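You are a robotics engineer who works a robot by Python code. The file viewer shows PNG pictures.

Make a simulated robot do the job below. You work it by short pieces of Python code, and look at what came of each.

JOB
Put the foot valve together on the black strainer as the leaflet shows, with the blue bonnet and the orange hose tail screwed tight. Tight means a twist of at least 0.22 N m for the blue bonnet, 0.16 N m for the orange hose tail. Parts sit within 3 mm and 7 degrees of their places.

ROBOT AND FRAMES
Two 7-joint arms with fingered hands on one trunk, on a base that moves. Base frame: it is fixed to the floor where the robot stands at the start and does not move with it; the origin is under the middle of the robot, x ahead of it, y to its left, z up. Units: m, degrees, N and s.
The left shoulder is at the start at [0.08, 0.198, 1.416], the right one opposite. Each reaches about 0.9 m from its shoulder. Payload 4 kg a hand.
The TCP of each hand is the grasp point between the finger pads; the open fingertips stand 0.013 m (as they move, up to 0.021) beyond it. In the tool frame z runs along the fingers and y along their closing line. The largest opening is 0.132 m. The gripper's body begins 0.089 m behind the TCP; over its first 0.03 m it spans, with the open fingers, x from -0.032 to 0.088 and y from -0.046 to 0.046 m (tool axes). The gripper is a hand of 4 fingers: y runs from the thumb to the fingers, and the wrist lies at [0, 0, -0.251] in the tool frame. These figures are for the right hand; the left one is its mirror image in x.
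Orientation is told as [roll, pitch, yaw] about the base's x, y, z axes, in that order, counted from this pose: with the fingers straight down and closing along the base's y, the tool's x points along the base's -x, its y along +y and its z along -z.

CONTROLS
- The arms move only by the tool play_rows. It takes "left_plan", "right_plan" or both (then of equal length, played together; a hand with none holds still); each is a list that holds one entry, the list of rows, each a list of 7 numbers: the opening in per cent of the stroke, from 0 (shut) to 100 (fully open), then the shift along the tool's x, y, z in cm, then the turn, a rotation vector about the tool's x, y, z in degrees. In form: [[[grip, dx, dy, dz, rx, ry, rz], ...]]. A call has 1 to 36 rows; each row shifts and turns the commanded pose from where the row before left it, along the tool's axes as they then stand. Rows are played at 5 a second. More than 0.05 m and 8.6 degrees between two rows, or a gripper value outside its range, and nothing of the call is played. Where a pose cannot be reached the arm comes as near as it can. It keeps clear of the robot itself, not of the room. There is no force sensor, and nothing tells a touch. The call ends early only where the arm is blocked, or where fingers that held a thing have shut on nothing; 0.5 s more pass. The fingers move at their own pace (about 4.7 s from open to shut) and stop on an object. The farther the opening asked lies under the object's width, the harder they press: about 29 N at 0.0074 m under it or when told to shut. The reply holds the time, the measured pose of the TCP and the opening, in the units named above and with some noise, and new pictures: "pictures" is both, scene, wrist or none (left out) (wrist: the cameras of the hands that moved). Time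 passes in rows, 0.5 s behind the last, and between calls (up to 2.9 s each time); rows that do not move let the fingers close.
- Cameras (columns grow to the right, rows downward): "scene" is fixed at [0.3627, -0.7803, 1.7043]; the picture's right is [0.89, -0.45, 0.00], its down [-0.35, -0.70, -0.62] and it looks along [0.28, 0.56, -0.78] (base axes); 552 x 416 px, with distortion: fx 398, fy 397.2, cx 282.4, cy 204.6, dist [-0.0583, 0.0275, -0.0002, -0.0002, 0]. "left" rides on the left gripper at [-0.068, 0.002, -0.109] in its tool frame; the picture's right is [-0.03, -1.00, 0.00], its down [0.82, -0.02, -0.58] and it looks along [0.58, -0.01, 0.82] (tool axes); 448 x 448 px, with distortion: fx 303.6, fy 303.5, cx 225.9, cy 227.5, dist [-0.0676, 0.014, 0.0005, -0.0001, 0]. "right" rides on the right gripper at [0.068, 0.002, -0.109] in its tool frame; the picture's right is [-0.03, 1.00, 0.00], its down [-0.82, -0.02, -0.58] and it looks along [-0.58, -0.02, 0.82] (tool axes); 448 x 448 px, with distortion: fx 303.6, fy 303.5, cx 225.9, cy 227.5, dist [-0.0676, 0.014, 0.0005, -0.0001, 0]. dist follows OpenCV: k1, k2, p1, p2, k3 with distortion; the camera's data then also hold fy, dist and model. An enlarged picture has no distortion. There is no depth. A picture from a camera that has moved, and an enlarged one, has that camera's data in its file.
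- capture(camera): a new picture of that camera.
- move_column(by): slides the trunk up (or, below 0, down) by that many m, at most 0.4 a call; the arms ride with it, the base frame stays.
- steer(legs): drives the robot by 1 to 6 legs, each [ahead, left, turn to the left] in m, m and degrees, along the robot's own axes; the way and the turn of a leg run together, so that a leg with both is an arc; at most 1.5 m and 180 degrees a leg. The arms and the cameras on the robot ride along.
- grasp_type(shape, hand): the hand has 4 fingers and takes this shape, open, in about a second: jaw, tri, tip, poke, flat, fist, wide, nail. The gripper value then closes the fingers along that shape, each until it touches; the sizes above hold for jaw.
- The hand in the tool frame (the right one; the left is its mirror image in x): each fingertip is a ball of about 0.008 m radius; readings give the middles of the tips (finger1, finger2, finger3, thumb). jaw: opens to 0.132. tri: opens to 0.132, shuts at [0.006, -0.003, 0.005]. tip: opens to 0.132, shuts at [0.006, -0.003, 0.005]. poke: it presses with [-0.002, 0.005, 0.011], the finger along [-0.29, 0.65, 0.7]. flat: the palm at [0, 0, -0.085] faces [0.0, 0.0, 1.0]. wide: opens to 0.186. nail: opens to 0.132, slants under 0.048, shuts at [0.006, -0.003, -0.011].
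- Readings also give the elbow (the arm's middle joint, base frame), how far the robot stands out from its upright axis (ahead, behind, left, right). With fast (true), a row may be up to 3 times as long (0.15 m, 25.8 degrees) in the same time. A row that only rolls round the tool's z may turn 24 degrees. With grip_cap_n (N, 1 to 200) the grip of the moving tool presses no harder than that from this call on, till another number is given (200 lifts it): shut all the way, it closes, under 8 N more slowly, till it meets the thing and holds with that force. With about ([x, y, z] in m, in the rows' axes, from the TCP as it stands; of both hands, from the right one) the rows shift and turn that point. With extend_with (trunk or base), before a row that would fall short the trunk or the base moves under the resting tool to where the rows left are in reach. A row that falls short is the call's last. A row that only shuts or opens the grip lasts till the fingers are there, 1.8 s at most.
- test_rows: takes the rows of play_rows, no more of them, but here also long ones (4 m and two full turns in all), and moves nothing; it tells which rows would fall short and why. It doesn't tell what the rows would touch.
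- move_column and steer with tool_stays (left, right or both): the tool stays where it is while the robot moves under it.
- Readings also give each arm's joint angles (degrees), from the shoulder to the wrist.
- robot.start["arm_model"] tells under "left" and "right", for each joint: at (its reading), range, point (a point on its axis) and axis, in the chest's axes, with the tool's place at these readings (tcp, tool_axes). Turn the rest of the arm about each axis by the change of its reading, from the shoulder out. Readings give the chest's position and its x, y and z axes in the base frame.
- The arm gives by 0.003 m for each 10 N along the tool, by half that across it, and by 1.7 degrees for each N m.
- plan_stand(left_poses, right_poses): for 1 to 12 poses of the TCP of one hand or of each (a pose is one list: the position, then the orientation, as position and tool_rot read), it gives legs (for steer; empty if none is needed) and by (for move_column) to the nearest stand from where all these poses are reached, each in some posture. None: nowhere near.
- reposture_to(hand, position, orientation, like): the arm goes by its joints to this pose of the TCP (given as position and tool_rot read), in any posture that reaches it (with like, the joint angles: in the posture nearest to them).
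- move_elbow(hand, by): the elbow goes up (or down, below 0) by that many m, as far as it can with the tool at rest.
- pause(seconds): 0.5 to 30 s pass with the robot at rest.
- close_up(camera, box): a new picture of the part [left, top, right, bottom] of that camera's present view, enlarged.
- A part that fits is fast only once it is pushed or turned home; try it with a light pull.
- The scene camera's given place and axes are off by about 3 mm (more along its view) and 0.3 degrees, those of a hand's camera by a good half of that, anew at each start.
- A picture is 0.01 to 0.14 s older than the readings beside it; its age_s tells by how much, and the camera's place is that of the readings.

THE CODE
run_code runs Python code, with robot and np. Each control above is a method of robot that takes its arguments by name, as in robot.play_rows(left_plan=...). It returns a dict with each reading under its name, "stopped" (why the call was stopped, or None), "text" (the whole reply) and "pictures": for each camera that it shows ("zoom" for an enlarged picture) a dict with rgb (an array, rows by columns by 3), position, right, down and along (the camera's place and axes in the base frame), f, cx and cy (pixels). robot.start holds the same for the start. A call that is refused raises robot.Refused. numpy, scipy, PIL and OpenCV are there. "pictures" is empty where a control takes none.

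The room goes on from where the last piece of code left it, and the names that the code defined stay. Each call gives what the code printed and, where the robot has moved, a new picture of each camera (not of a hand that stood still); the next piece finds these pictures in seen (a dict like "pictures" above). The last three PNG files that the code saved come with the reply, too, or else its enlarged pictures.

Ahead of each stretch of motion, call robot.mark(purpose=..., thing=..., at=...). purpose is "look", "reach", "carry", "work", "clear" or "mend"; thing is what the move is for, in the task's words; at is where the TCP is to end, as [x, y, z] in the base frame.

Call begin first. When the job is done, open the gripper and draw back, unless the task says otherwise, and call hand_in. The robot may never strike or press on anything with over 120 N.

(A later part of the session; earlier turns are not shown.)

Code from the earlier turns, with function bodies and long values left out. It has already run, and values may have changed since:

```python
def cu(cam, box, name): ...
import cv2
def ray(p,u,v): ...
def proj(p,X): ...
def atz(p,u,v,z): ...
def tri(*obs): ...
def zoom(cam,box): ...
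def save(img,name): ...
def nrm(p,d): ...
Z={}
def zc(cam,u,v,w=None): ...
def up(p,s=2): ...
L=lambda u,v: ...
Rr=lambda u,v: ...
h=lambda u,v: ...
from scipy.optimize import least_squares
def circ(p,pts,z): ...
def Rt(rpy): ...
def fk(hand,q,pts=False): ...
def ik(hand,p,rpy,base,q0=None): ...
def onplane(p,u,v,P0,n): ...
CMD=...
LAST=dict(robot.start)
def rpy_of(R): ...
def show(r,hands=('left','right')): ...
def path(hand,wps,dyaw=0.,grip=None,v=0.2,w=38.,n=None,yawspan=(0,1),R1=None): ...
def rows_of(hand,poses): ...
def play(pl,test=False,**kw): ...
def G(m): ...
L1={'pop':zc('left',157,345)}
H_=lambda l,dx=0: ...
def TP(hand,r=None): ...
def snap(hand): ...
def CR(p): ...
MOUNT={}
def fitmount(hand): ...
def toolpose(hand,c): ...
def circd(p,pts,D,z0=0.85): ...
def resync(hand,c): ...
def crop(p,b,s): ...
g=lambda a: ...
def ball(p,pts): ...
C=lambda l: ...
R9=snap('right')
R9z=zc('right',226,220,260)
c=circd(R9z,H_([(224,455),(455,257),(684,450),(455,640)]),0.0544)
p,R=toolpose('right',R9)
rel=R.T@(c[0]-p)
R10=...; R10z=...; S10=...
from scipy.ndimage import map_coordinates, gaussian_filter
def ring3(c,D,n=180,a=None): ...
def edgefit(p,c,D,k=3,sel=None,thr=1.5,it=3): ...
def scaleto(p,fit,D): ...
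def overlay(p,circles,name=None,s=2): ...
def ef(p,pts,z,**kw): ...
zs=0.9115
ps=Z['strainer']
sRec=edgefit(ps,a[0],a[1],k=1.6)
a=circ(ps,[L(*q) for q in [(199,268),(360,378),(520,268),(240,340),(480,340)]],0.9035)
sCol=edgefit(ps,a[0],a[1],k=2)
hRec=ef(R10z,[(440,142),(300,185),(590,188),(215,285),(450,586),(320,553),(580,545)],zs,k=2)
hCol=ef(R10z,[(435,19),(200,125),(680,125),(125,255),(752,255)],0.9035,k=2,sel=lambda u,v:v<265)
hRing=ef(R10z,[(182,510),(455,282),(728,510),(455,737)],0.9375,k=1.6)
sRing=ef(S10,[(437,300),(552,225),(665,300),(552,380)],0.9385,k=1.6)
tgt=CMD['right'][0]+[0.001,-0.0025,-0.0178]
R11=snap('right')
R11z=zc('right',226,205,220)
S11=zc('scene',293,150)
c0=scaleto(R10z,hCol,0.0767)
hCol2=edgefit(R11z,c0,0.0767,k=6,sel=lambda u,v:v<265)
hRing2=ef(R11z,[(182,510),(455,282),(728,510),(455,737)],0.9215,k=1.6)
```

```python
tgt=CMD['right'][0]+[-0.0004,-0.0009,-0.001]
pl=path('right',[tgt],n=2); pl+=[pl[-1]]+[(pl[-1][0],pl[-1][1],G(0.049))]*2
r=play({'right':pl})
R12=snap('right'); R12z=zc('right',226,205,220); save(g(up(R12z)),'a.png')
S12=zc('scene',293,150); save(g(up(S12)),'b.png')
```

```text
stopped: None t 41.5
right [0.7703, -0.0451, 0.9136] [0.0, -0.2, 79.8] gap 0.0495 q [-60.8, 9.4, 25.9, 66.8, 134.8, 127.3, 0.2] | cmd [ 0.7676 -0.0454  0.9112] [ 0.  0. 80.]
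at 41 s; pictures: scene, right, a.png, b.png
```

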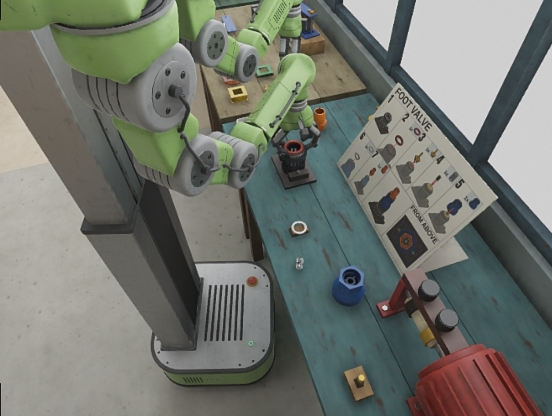

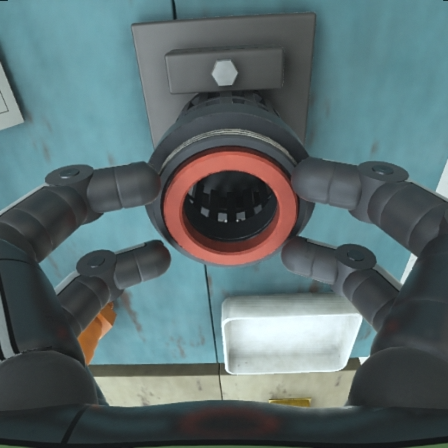

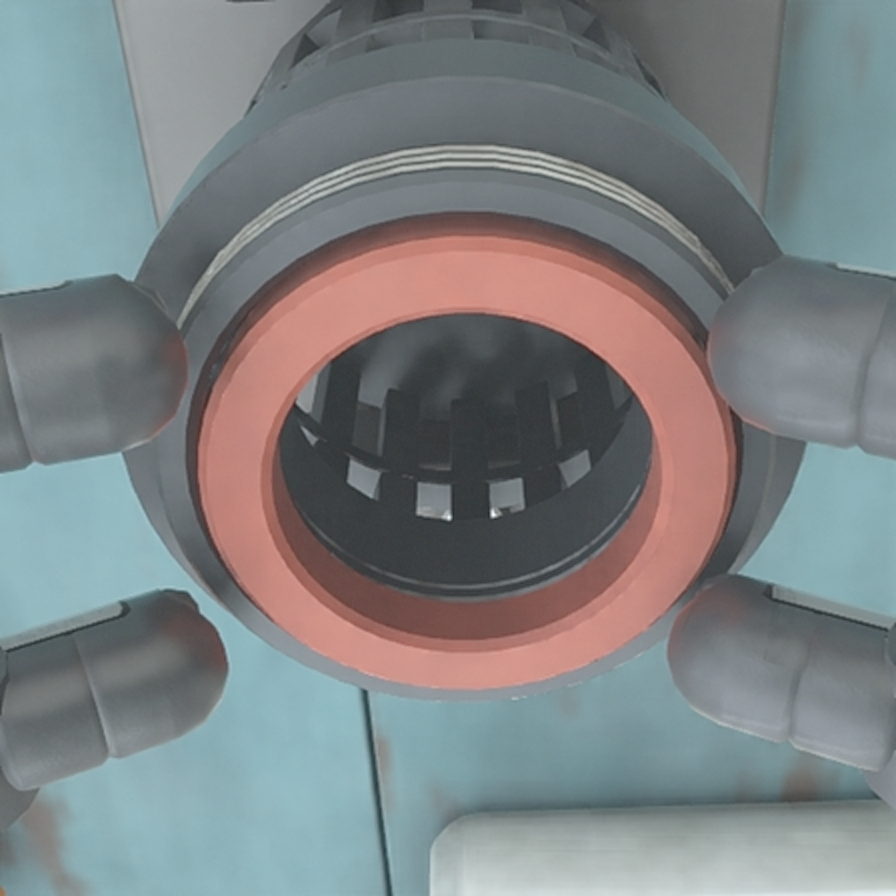

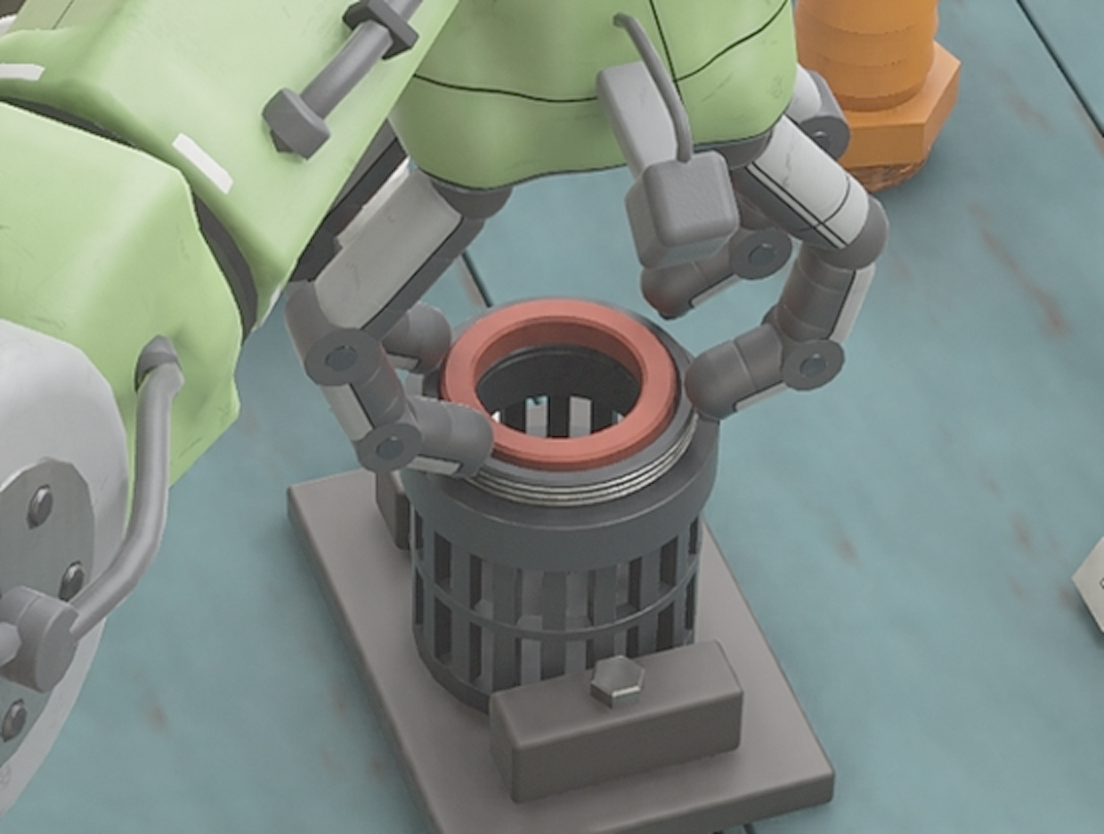

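```python
print(LAST['left_position'],LAST['left_tool_rot'])
CMD['left']=[np.array([0.9185,0.2663,0.990]),Rt([0.1,-0.05,144.5]),G(0.05)]
pr=path('right',[[0.768,-0.052,0.942],[0.755,-0.24,0.95],[0.696,-0.4186,0.94]],dyaw=-60.4,v=0.16,yawspan=(0.08,1),grip=lambda x:G(0.049) if x<0.3 else G(0.034))
pl=path('left',[[1.06,0.075,0.965],[1.095,0.023,0.928]],dyaw=25.5,n=len(pr),grip=G(0.03),R1=Rt([0,0,170]))
r=play({'right':pr,'left':pl},test=True)
if 'short' not in r['text']:
    robot.mark(purpose='reach',thing='poppet',at=[1.095,0.023,0.89])
    r=play({'right':pr,'left':pl})
    L2=snap('left'); u,v=proj(L2,[1.113,0.0197,0.865])[0]; L2z=zc('left',u,v,130); save(g(up(L2z)),'a.png')
    R13=snap('right')
```

```text
[0.9171, 0.2664, 0.9896] [0.2, -0.1, 144.4]
18 every row is in reach
left fingertips at the last pose, as now bent (base frame): [[1.07, -0.006, 0.923], [1.106, -0.013, 0.923], [1.117, 0.052, 0.923], [1.082, 0.059, 0.923]]
right fingertips at the last pose, as now bent (base frame): [[0.669, -0.395, 0.949], [0.703, -0.383, 0.948], [0.724, -0.443, 0.949], [0.689, -0.455, 0.95]]
stopped: None t 46.2
right [0.6964, -0.42, 0.9383] [0.2, -0.2, 19.9] gap 0.0339 q [-6.1, -20.9, 37.2, 94.9, 123.1, 144.2, -6.3] | cmd [ 0.696  -0.4186  0.94  ] [ 0.   0.  19.6]
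left [1.0938, 0.0237, 0.929] [-0.2, -0.1, 169.7] gap 0.03 q [23.3, 35.8, -0.9, 64.1, 137.3, 122.8, 39.2] | cmd [1.095 0.023 0.928] [  0.   0. 170.]
at 46 s; pictures: scene, right, left, a.png
```

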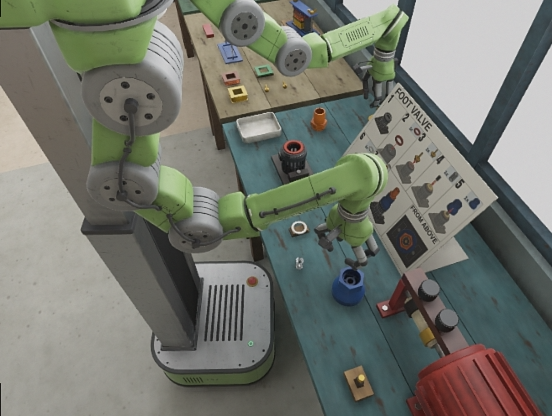

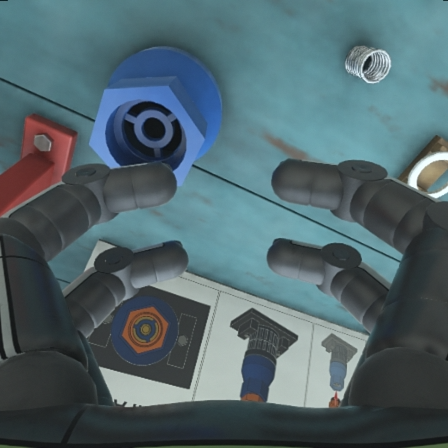

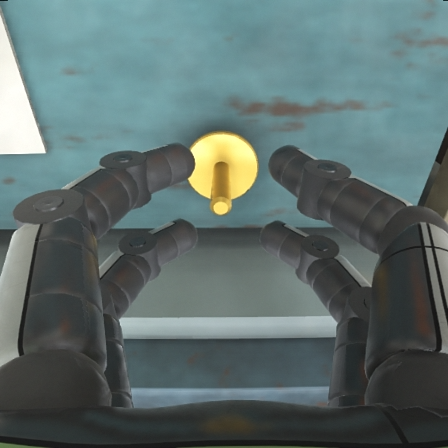

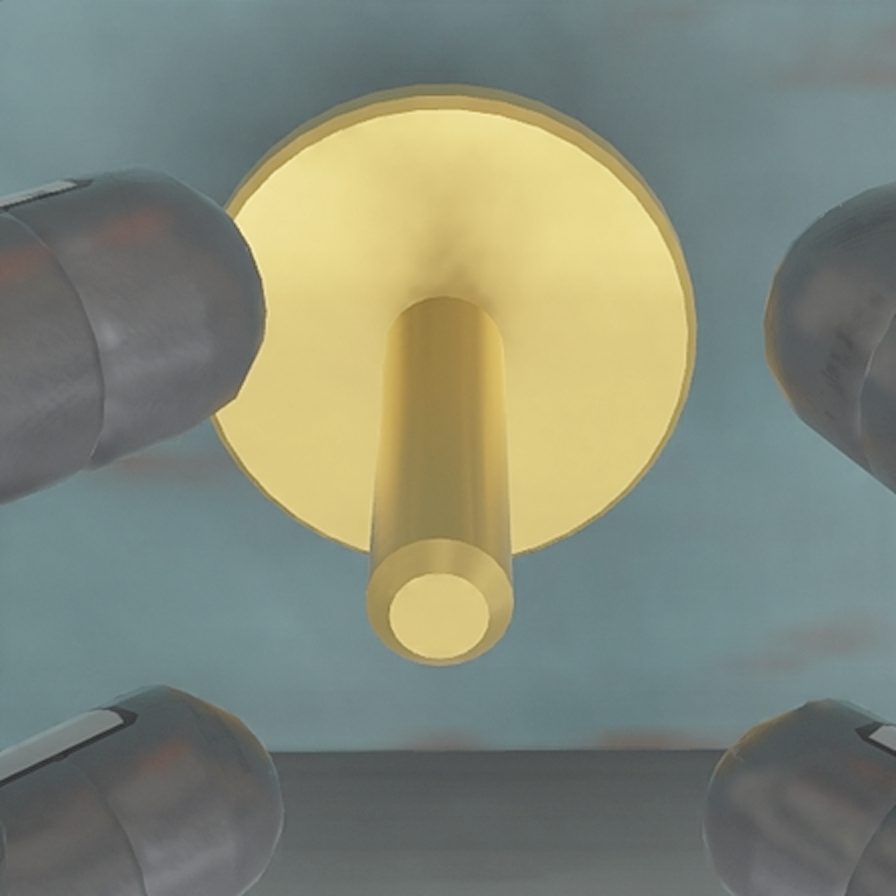

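```python
fitmount('left');fitmount('right')
top,e=tri((L1['pop'],*h(1276-896,775)),(L2z,*h(439,616)));print(top,e)
print(tri((Z['pop'],*h(553,403)),(L2z,*h(439,616))))
for z in [0.843,0.846,0.849]:
    print(ef(L2z,[(440,109),(688,330),(600,505),(280,500),(260,190)],z,k=1.6),ef(L1['pop'],[(1157-896,330),(1340-896,234),(1571-896,370),(1410-896,480)],z,k=1.6))
p,R=toolpose('left',L2); print(p,R.T@(top-p))
print(circ(L2z,H_([(366,602),(440,538),(515,602),(440,666)]),top[2]-0.002))
o=MOUNT['left'][0]
for pts in ([(150,168),(215,200),(255,255),(266,320),(240,395)],[(870,186),(810,215),(775,265),(765,325),(785,390)],[(170,686),(235,715),(275,770),(284,815),(262,885)],[(830,699),(760,722),(715,770),(703,825),(720,890)]):
    d,s=ball(L2z,H_(pts)); dt=R.T@d; print(o+dt*0.008/s, o+dt*(0.005-o[2])/dt[2])
print(LAST['left_fingertips'])
```

```text
[1.1118 0.0199 0.8967] [0.0005, 0.0005]
(array([1.112 , 0.0195, 0.8972]), [0.0009, 0.0009])
(array([1.1128, 0.0194, 0.843 ]), 0.04924, 144, 147) (array([1.1151, 0.0165, 0.843 ]), 0.04952, 165, 166)
(array([1.1115, 0.0196, 0.846 ]), 0.04849, 145, 147) (array([1.1122, 0.0199, 0.846 ]), 0.04894, 165, 166)
(array([1.1101, 0.0199, 0.849 ]), 0.04773, 146, 147) (array([1.1092, 0.0233, 0.849 ]), 0.04836, 165, 166)
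[1.0937 0.0252 0.9286] [0.0189 0.0021 0.0318]
(array([1.1114, 0.0198, 0.8947]), np.float64(0.012), np.float64(0.0))
[-0.0196  0.0204  0.0028] [-0.0187  0.0208  0.005 ]
[-0.0163 -0.0258  0.0125] [-0.0195 -0.0242  0.005 ]
[ 0.0093  0.0195 -0.0071] [0.0185 0.0216 0.005 ]
[ 0.0103 -0.0227 -0.0056] [ 0.0183 -0.0252  0.005 ]
[[-0.018, 0.0219, 0.0042], [0.017, 0.0222, 0.0051], [0.0177, -0.0235, 0.0046], [-0.0178, -0.0233, 0.0051]]
at 46 s; pictures: none, as the robot has not moved
```

```python
tgt=CMD['left'][0]+CMD['left'][1]@np.array([0.0005,0.0037,0.040])
pl=path('left',[tgt+[0,0,0.02],tgt],n=7); pl+=[pl[-1]]+[(pl[-1][0],pl[-1][1],0.)]*2
r=play({'left':pl},grip_cap_n=14); print(r['left_fingertips'])
robot.mark(purpose='carry',thing='poppet',at=[0.751,-0.04,0.965])
r=play({'left':path('left',[tgt+[0,0,0.025]],n=4)})
L3=snap('left'); L3z=zc('left',228,215,150); save(g(up(L3z)),'a.png')
save(up(zc('scene',378,100)),'b.png')
```

```text
stopped: None t 49.8
left [1.0929, 0.0191, 0.8876] [-0.2, -0.1, 169.7] gap 0.0 q [22.8, 37.4, -4.5, 58.7, 143.4, 111.8, 45.8] | cmd [1.0948 0.0193 0.888 ] [  0.   0. 170.]
[[-0.017, 0.0081, 0.0051], [0.0179, 0.0109, 0.0051], [0.0175, -0.014, 0.0048], [-0.0179, -0.0035, 0.006]]
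stopped: None t 51.1
left [1.0947, 0.02, 0.9131] [-0.1, -0.1, 169.7] gap 0.0 q [22.9, 36.0, -1.9, 62.2, 139.7, 118.7, 42.1] | cmd [1.0948 0.0193 0.913 ] [  0.   0. 170.]
at 52 s; pictures: scene, left, a.png, b.png
```

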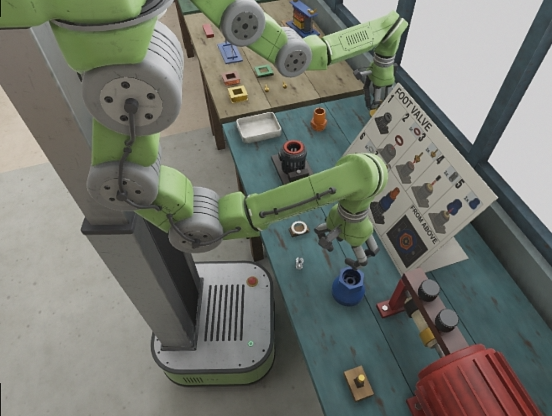

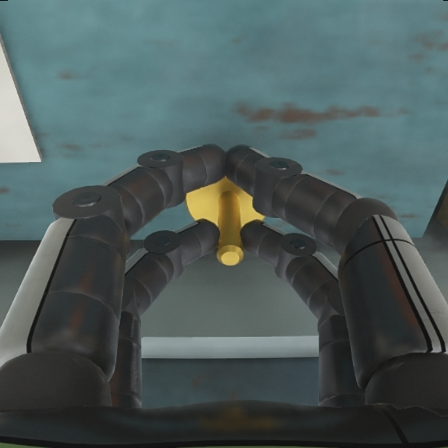

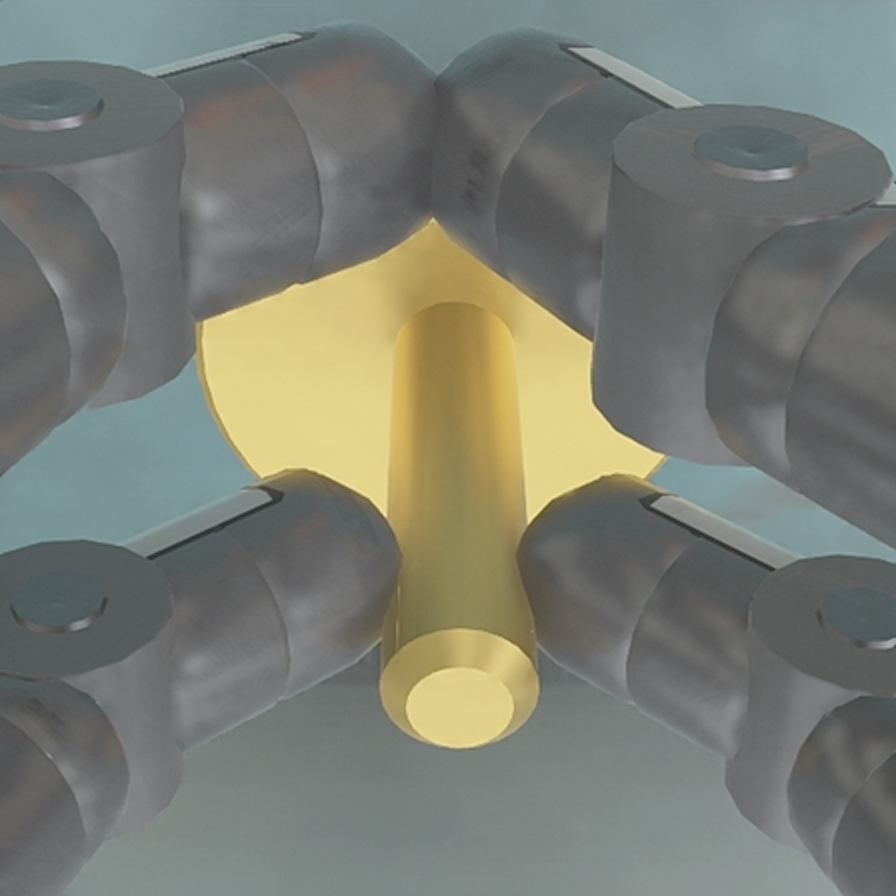

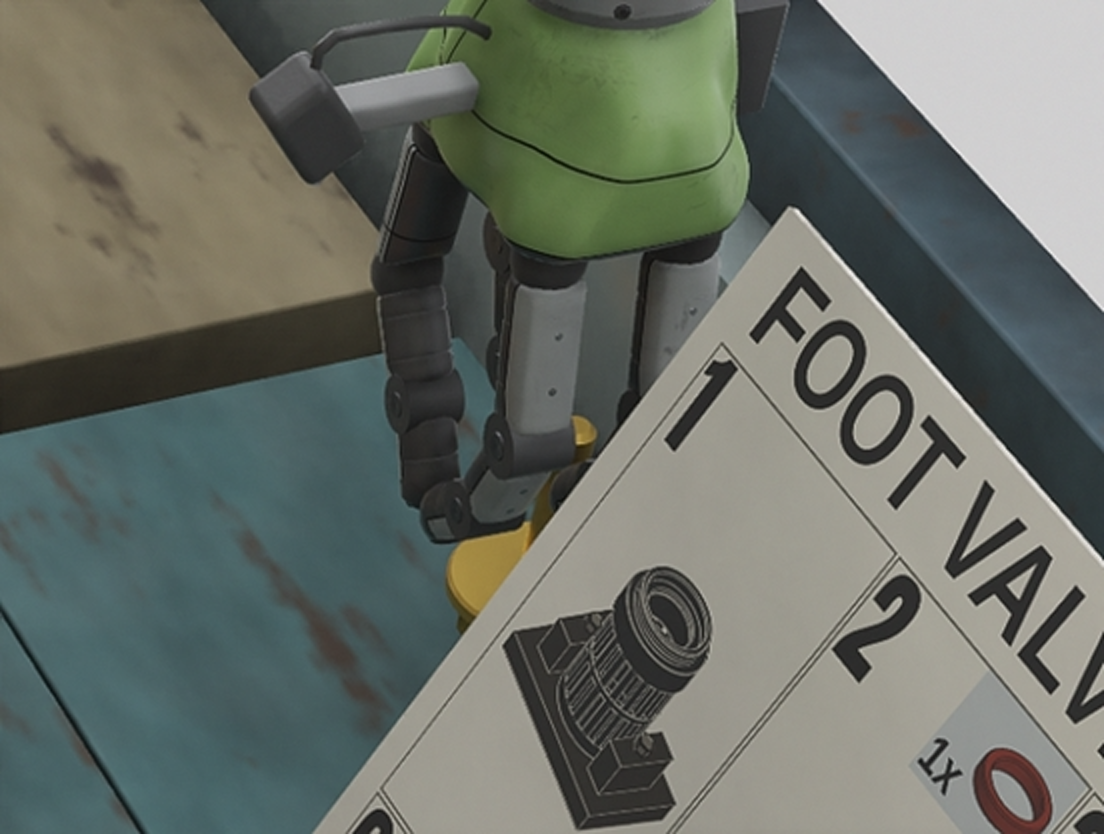

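```python
pl=path('left',[[1.06,0.02,0.965],[0.97,0.012,1.0],[0.90,0.0,1.008]],v=0.14)
r=play({'left':pl},test=True)
if 'short' not in r['text']:
    r=play({'left':pl})
    if not r['stopped']:
        r=robot.steer(legs=[[-0.099,-0.004,10.4]],tool_stays='left'); show(r); print(r['robot x, y, heading'],r['chest position'])
```

```text
12 every row is in reach
left fingertips at the last pose, as now bent (base frame): [[0.88, -0.006, 1.003], [0.915, -0.014, 1.003], [0.919, 0.01, 1.002], [0.882, 0.007, 1.003]]
stopped: None t 54.4
left [0.8969, 0.0, 1.0098] [-0.2, -0.1, 169.6] gap 0.0 q [17.9, -25.6, 59.0, 83.8, 108.6, 160.6, 15.8] | cmd [ 0.9   -0.     1.008] [  0.   0. 170.]
stopped: None t 57.2
left [0.8988, -0.0008, 1.0062] [-0.1, -0.2, 169.6] gap 0.0 q [2.7, 9.7, 36.7, 67.5, 117.2, 151.0, 29.3] | cmd [ 0.9   -0.     1.008] [  0.   0. 170.]
right [0.6555, -0.3321, 0.9392] [0.1, -0.1, 30.1] gap 0.0339 q [-6.1, -19.5, 34.6, 96.2, 123.0, 144.3, -6.4] | cmd [ 0.696  -0.4186  0.94  ] [ 0.   0.  19.6]
[0.3104, -0.0702, -15.3] [0.3156, -0.0707, 1.4256]
at 57 s; pictures: scene, right, left
```

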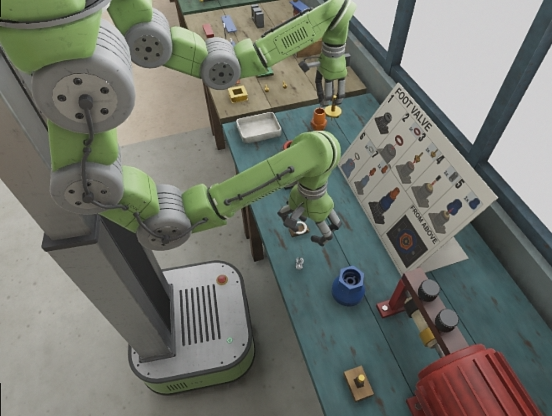

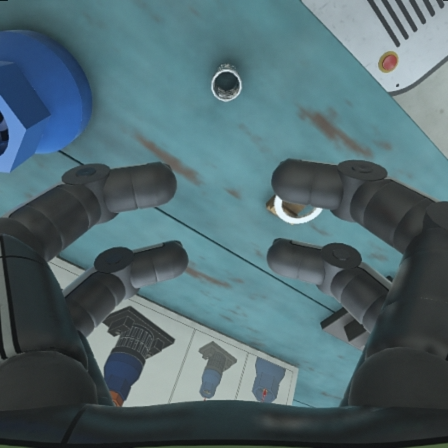

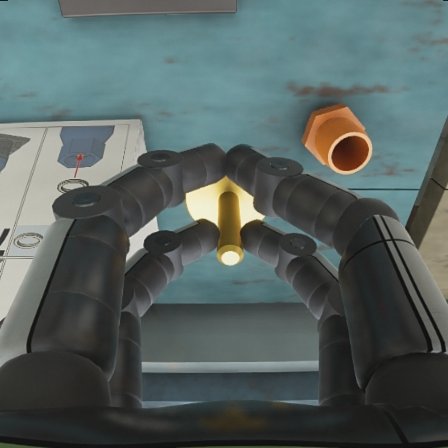

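```python
R14=snap('right'); L4=snap('left'); fitmount('right'); fitmount('left')
print(toolpose('right',R14)[0],toolpose('left',L4)[0],MOUNT['right'][0],MOUNT['left'][0])
R14z=zc('right',226,83); L4t=zc('left',338,139,92); L4p=zc('left',228,215,150); S14=zc('scene',333,100)
save(np.hstack([up(R14z),up(L4t)]),'a.png'); save(up(S14),'b.png'); save(up(L4p),'c.png')
```

```text
[ 0.6548 -0.3328  0.9401] [ 0.8966 -0.0008  1.0085] [ 0.0685  0.0016 -0.1087] [-0.0685  0.0015 -0.1095]
at 58 s; pictures: a.png, b.png, c.png
```

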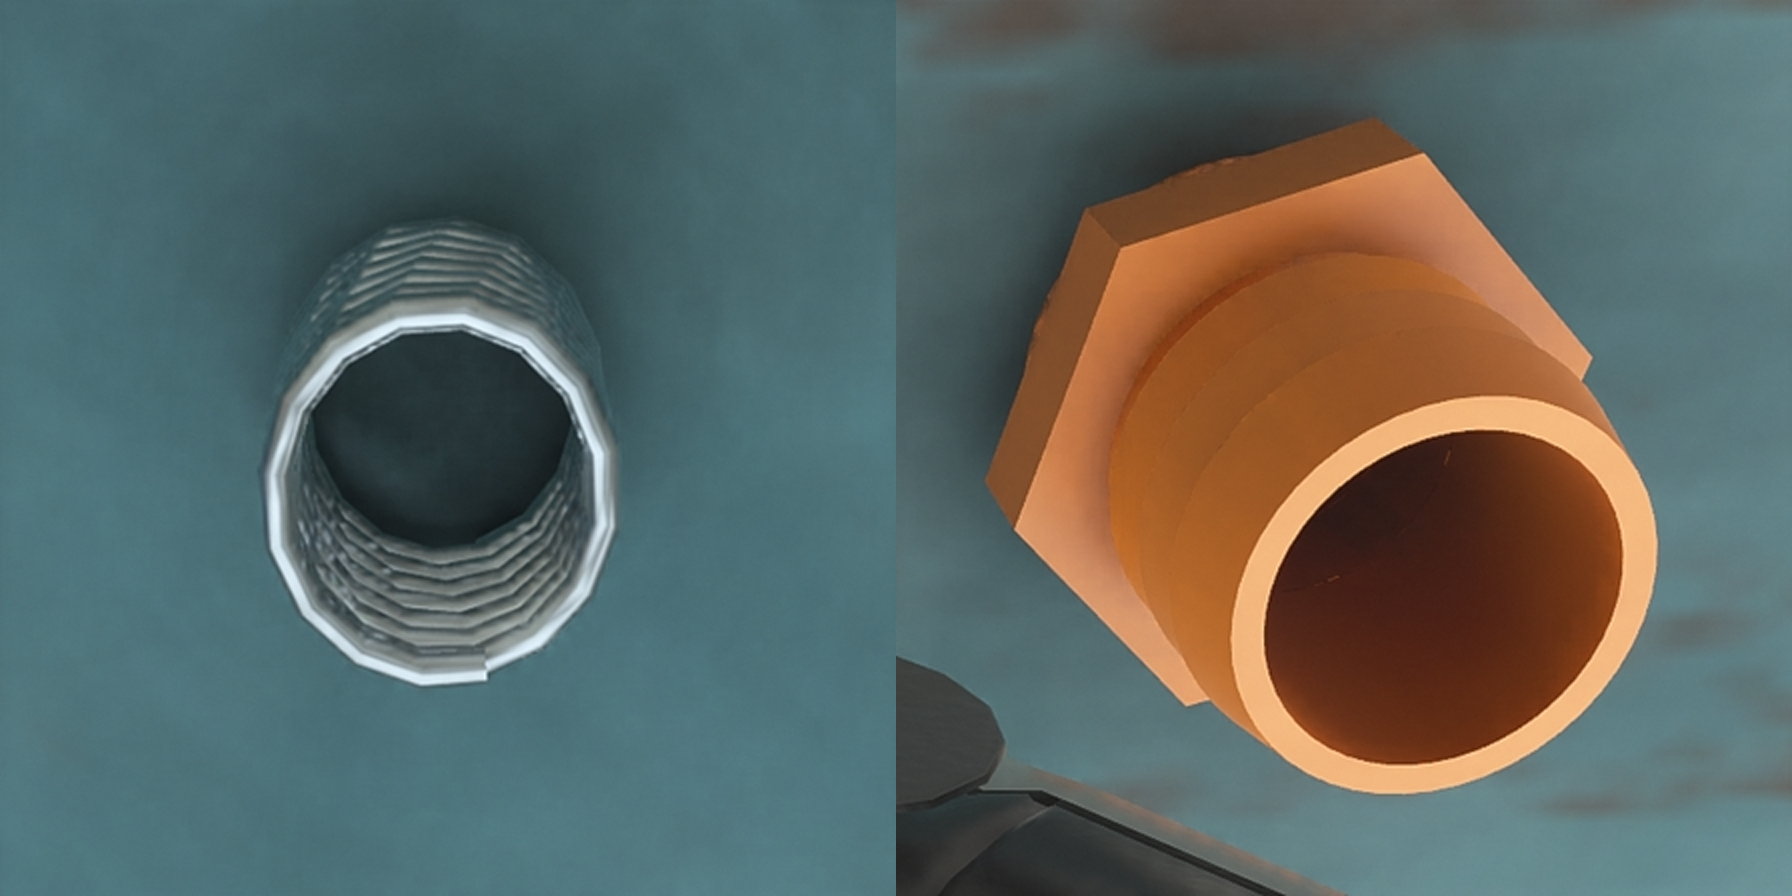

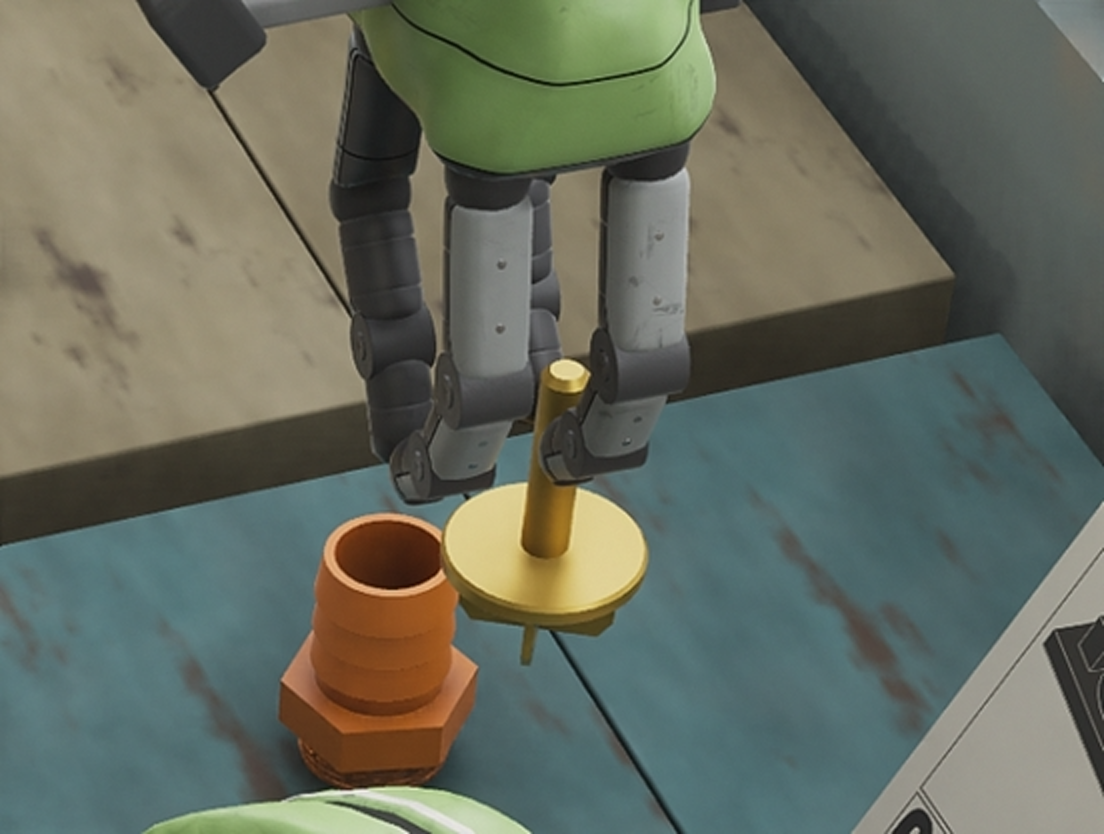

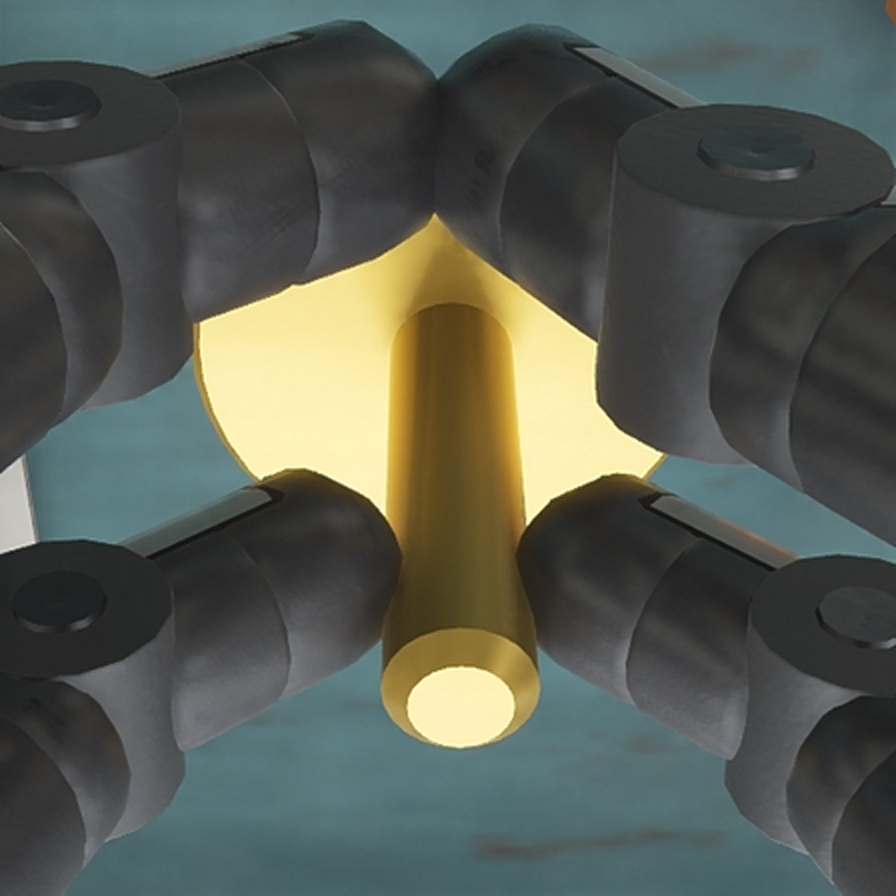

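```python
p,R=toolpose('left',L4)
t,e=tri((L4p,*h(461,707)),(S14,*h(567,370)));print('top',t,e,R.T@(t-p))
b,e=tri((L4p,*h(451,352)),(S14,*h(545,544)));print('stem foot',b,e,R.T@(b-p),t-b)
print('fins',atz(S14,*h(466,617),b[2]-0.027),atz(S14,*h(598,636),b[2]-0.027),atz(S14,*h(526,664),b[2]-0.027))
sp=circ(R14z,H_([(258,490),(440,295),(621,490),(440,688)]),0.847);print('spring',sp)
p2,R2_=toolpose('right',R14); print(R2_.T@(sp[0]-p2),rpy_of(R2_))
tt,e=tri((L4t,*h(1444-896,596)),(Z['tail'],*Rr(1120,337)));print('tail top',tt,e)
print(ef(L4t,[(1232-896,640),(1490-896,395),(1657-896,550),(1400-896,794)],tt[2],k=1.6))
for z in [0.838,0.841,0.844]:
    hx=np.array([atz(L4t,*h(u-896,v),z) for u,v in [(1015,529),(1121,247),(1424,153),(1592,358),(1186,706)]]); c=(hx[0]+hx[3]+hx[2]+hx[4])/4
    print(c,np.linalg.norm(hx-c,axis=1),np.degrees(np.arctan2(*(hx-c)[:,1::-1].T)))
for z in [0.826,0.829,0.832]: print(z,atz(L4t,*h(1086-896,208),z),hx[1])
```

```text
top [ 0.9183 -0.0019  1.0156] [0.0005, 0.0005] [ 0.0214 -0.0028 -0.0072]
stem foot [ 0.9172 -0.0022  0.9647] [0.0011, 0.0011] [ 0.0206 -0.0022  0.0437] [0.001  0.0003 0.0509]
fins [0.906  0.0106 0.9377] [ 0.9318 -0.0106  0.9377] [ 0.9101 -0.0118  0.9377]
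spring (array([ 0.6265, -0.3485,  0.847 ]), np.float64(0.0192), np.float64(0.0))
[0.0328 0.0003 0.093 ] [ 0.1406 -0.2558 30.1218]
tail top [0.9347 0.0939 0.8881] [0.0012, 0.0012]
(array([0.934 , 0.094 , 0.8881]), 0.03542, 180, 180)
[0.9376 0.0968 0.838 ] [0.0286 0.0287 0.0286 0.0286 0.0287] [ -81.2977 -141.3627  158.761    98.7422  -21.2603]
[0.9365 0.0959 0.841 ] [0.0283 0.0284 0.0283 0.0283 0.0284] [ -81.2977 -141.3627  158.761    98.7422  -21.2603]
[0.9353 0.0949 0.844 ] [0.0279 0.0281 0.028  0.028  0.0281] [ -81.2977 -141.3627  158.761    98.7422  -21.2603]
0.826 [0.9145 0.0783 0.826 ] [0.9134 0.0774 0.844 ]
0.829 [0.9136 0.0776 0.829 ] [0.9134 0.0774 0.844 ]
0.832 [0.9128 0.0769 0.832 ] [0.9134 0.0774 0.844 ]
at 58 s; pictures: none, as the robot has not moved
```

```python
CMD['right']=[np.array([0.6548,-0.3318,0.9402]),Rt([0,0,29.8]),G(0.034)]
CMD['left'][0]=np.array([0.8985,-0.0005,1.0078])
tr=CMD['right'][0]+CMD['right'][1]@np.array([0.0143,0.0003,0.111])
tl=CMD['left'][0]+[-0.1485,-0.041,-0.0147]
pr=path('right',[tr+[0.001,0.0005,0.05],tr],n=12)
pl=path('left',[tl+[0.035,0.01,0.012],tl],n=12)
r=play({'right':pr,'left':pl},test=True)
if 'short' not in r['text']:
    r=play({'right':pr,'left':pl})
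    R15=snap('right'); L5=snap('left')
    L5z=zc('left',228,180,200); S15=zc('scene',293,140); R15z=zc('right',226,180,130)
    save(g(up(L5z)),'a.png'); save(g(up(S15)),'b.png'); save(g(up(R15z)),'c.png')
```

```text
12 every row is in reach
left fingertips at the last pose, as now bent (base frame): [[0.731, -0.046, 0.988], [0.766, -0.055, 0.988], [0.77, -0.031, 0.987], [0.733, -0.034, 0.988]]
right fingertips at the last pose, as now bent (base frame): [[0.614, -0.326, 0.839], [0.646, -0.308, 0.839], [0.671, -0.351, 0.839], [0.639, -0.37, 0.839]]
stopped: None t 60.4
right [0.6431, -0.3381, 0.8276] [0.1, -0.2, 30.1] gap 0.0339 q [-4.4, -14.0, 16.6, 90.7, 142.5, 114.1, 11.4] | cmd [ 0.6422 -0.3386  0.8292] [ 0.   0.  29.8]
left [0.7509, -0.0412, 0.9933] [-0.1, -0.2, 169.6] gap 0.0 q [-9.3, -20.6, 48.7, 88.8, 109.4, 159.9, 33.5] | cmd [ 0.75   -0.0415  0.9931] [  0.   0. 170.]
at 60 s; pictures: scene, right, left, a.png, b.png, c.png
```

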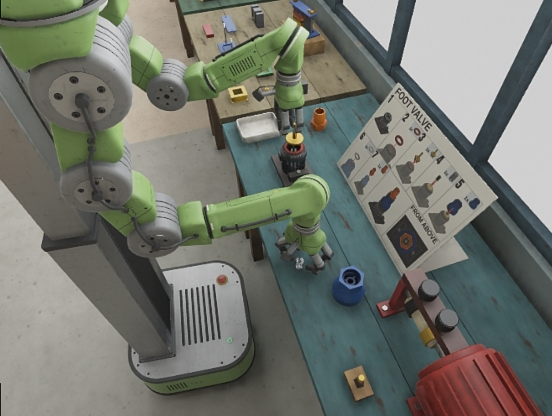

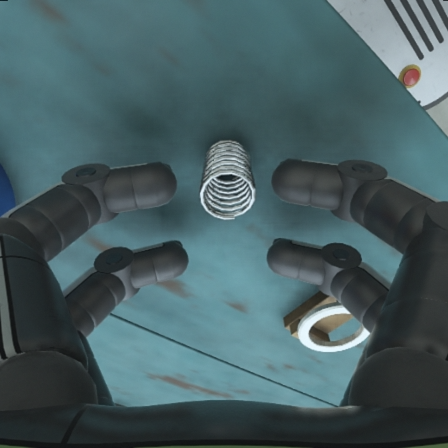

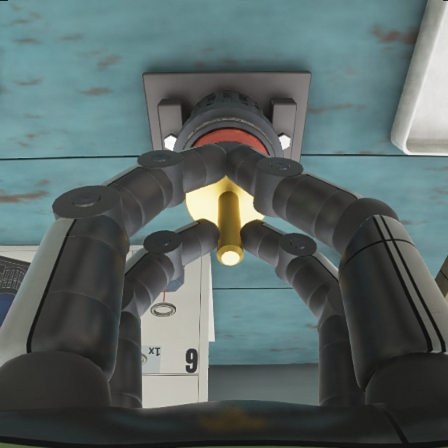

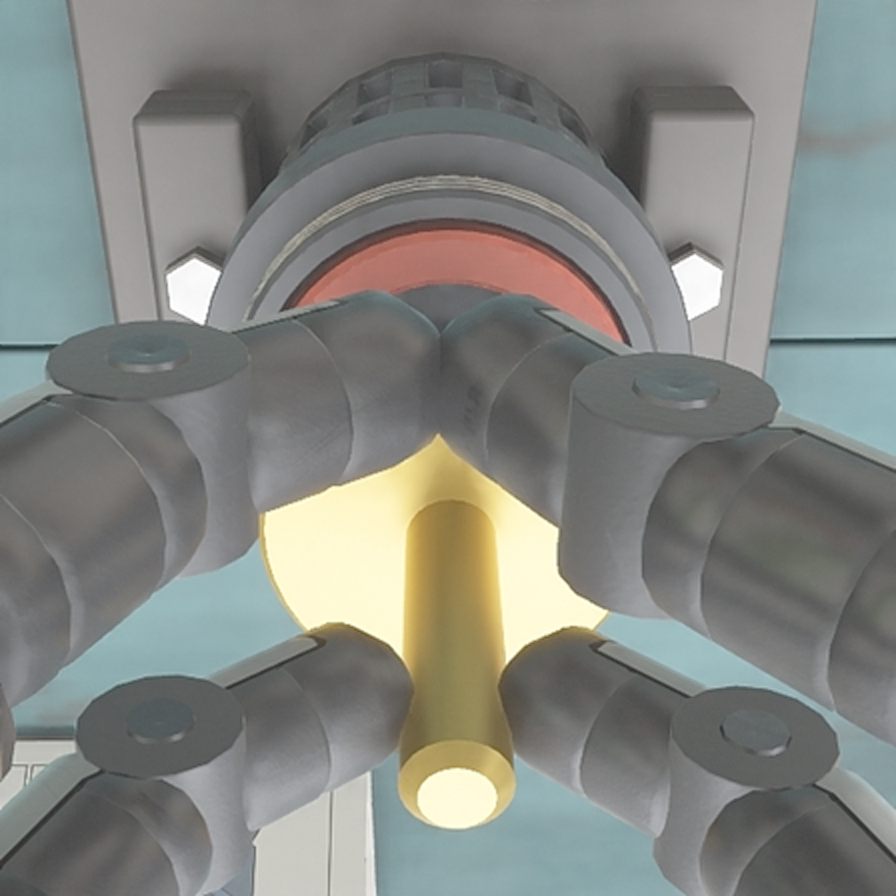

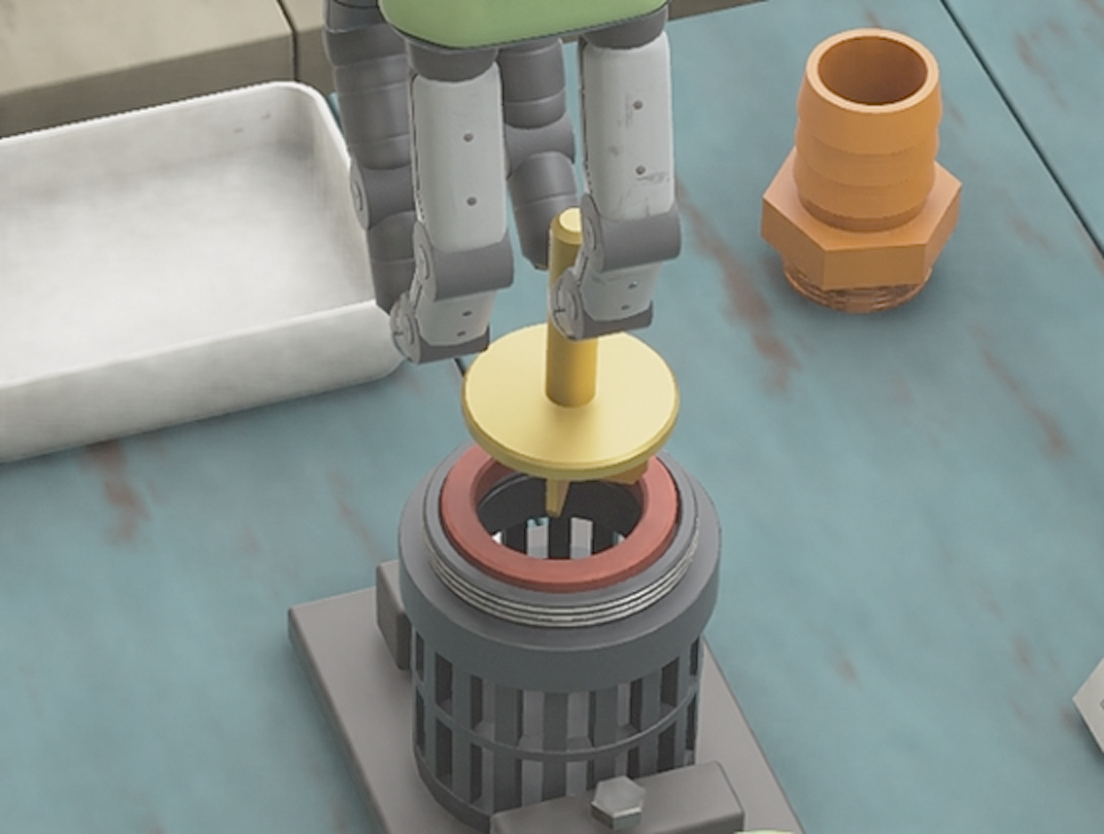

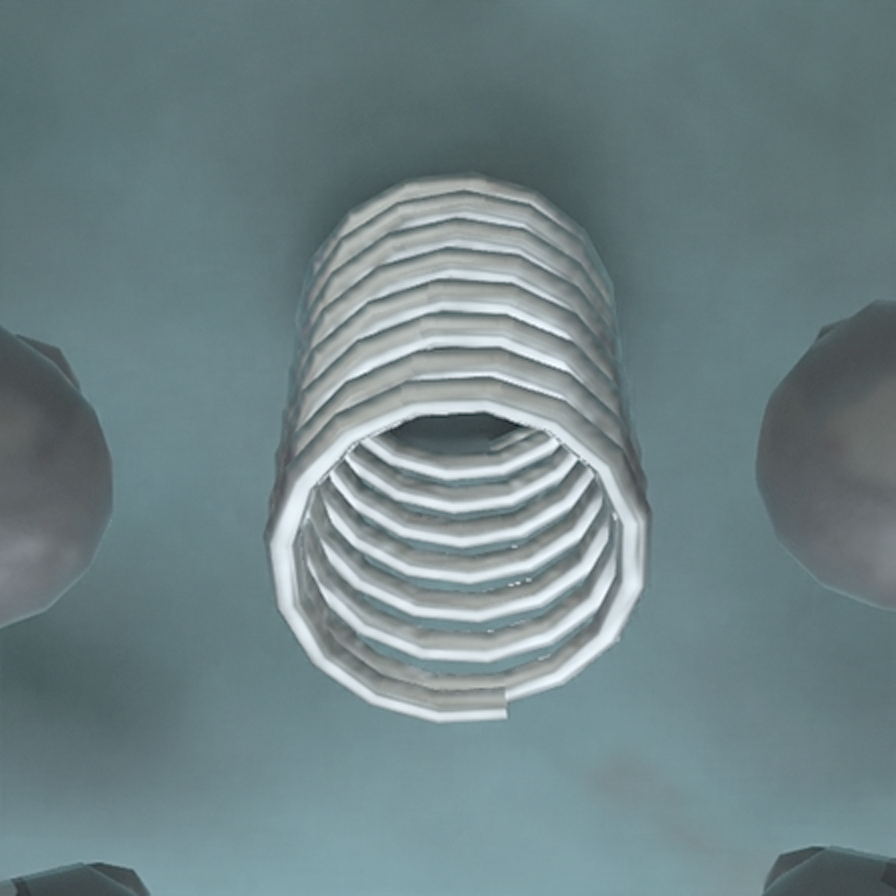

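```python
def cen(p,fit): return (p,*proj(p,fit[0])[0])
rs=ef(S15,[(444,510),(560,437),(672,512),(560,582)],0.915,k=2,sel=lambda u,v:v>470)
rl=ef(L5z,[(305,302),(370,247),(452,229),(540,252),(620,335)],0.915,k=1.6,sel=lambda u,v:(v<285)|((u>580)&(v<330)))
cl=ef(L5z,[(207,320),(290,190),(450,131),(610,195),(690,340)],0.905,k=1.6,sel=lambda u,v:v<320)
print(rs,rl,cl,scaleto(L5z,cl,0.0767))
A,e=tri(cen(S15,rs),cen(L5z,rl));print('ring',A,e)
B,e=tri(cen(ps,sCol),cen(L5z,cl));print('collar',B,e)
ds=ef(S15,[(467,396),(520,335),(675,396),(571,463)],0.95,k=1.6);print(ds)
Pp,e=tri(cen(S15,ds),(L5z,*h(451,537)));print('disc',Pp,e,A-Pp)
T,e=tri((S15,*h(574,220)),(L5z,*h(457,797)));print('top',T,e)
p,R=toolpose('right',R15);sp=circ(R15z,H_([(265,545),(458,385),(652,540),(455,720)]),0.847);print(sp,R.T@(sp[0]-p))
o=MOUNT['right'][0]
for pts in ([(0,327),(75,385),(112,485),(90,560),(40,610)],[(880,300),(800,360),(757,465),(780,545),(830,585)]):
    d,s=ball(R15z,H_(pts)); dt=R.T@d; print(o+dt*0.008/s, o+dt*(-0.011-o[2])/dt[2])
```

```text
(array([ 0.7684, -0.0422,  0.915 ]), 0.05646, 98, 105) (array([ 0.7678, -0.0411,  0.915 ]), 0.05647, 53, 53) (array([ 0.7679, -0.0413,  0.905 ]), 0.07773, 71, 72) [ 0.7667 -0.0412  0.9076]
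ring [ 0.7687 -0.0411  0.9137] [0.0002, 0.0002]
collar [ 0.7693 -0.0415  0.9014] [0.0001, 0.0001]
(array([ 0.77  , -0.0434,  0.95  ]), 0.04903, 151, 165)
disc [ 0.7707 -0.0414  0.9478] [0.0003, 0.0003] [-0.002   0.0003 -0.0341]
top [ 0.7708 -0.0415  0.9996] [0.0002, 0.0002]
(array([ 0.6267, -0.3475,  0.847 ]), np.float64(0.0192), np.float64(0.0001)) [ 0.0177  0.0008 -0.0182]
[ 0.0205 -0.0249 -0.0135] [ 0.0193 -0.0256 -0.011 ]
[ 0.0197  0.0246 -0.0119] [ 0.0193  0.0248 -0.011 ]
at 60 s; pictures: none, as the robot has not moved
```

```python
tl=CMD['left'][0]+[-0.002,0.0002,-0.0282]
r=play({'left':path('left',[tl+[0,0,0.023],tl],n=8)})
L6=snap('left'); L6z=zc('left',228,180,200); S16=zc('scene',293,140)
save(g(up(L6z)),'a.png'); save(g(up(S16)),'b.png')
```

```text
stopped: None t 62.9
left [0.7469, -0.0417, 0.9648] [-0.1, -0.2, 169.6] gap 0.0 q [-9.5, -21.2, 45.9, 87.9, 119.7, 148.0, 44.0] | cmd [ 0.748  -0.0413  0.9649] [  0.   0. 170.]
at 63 s; pictures: scene, left, a.png, b.png
```

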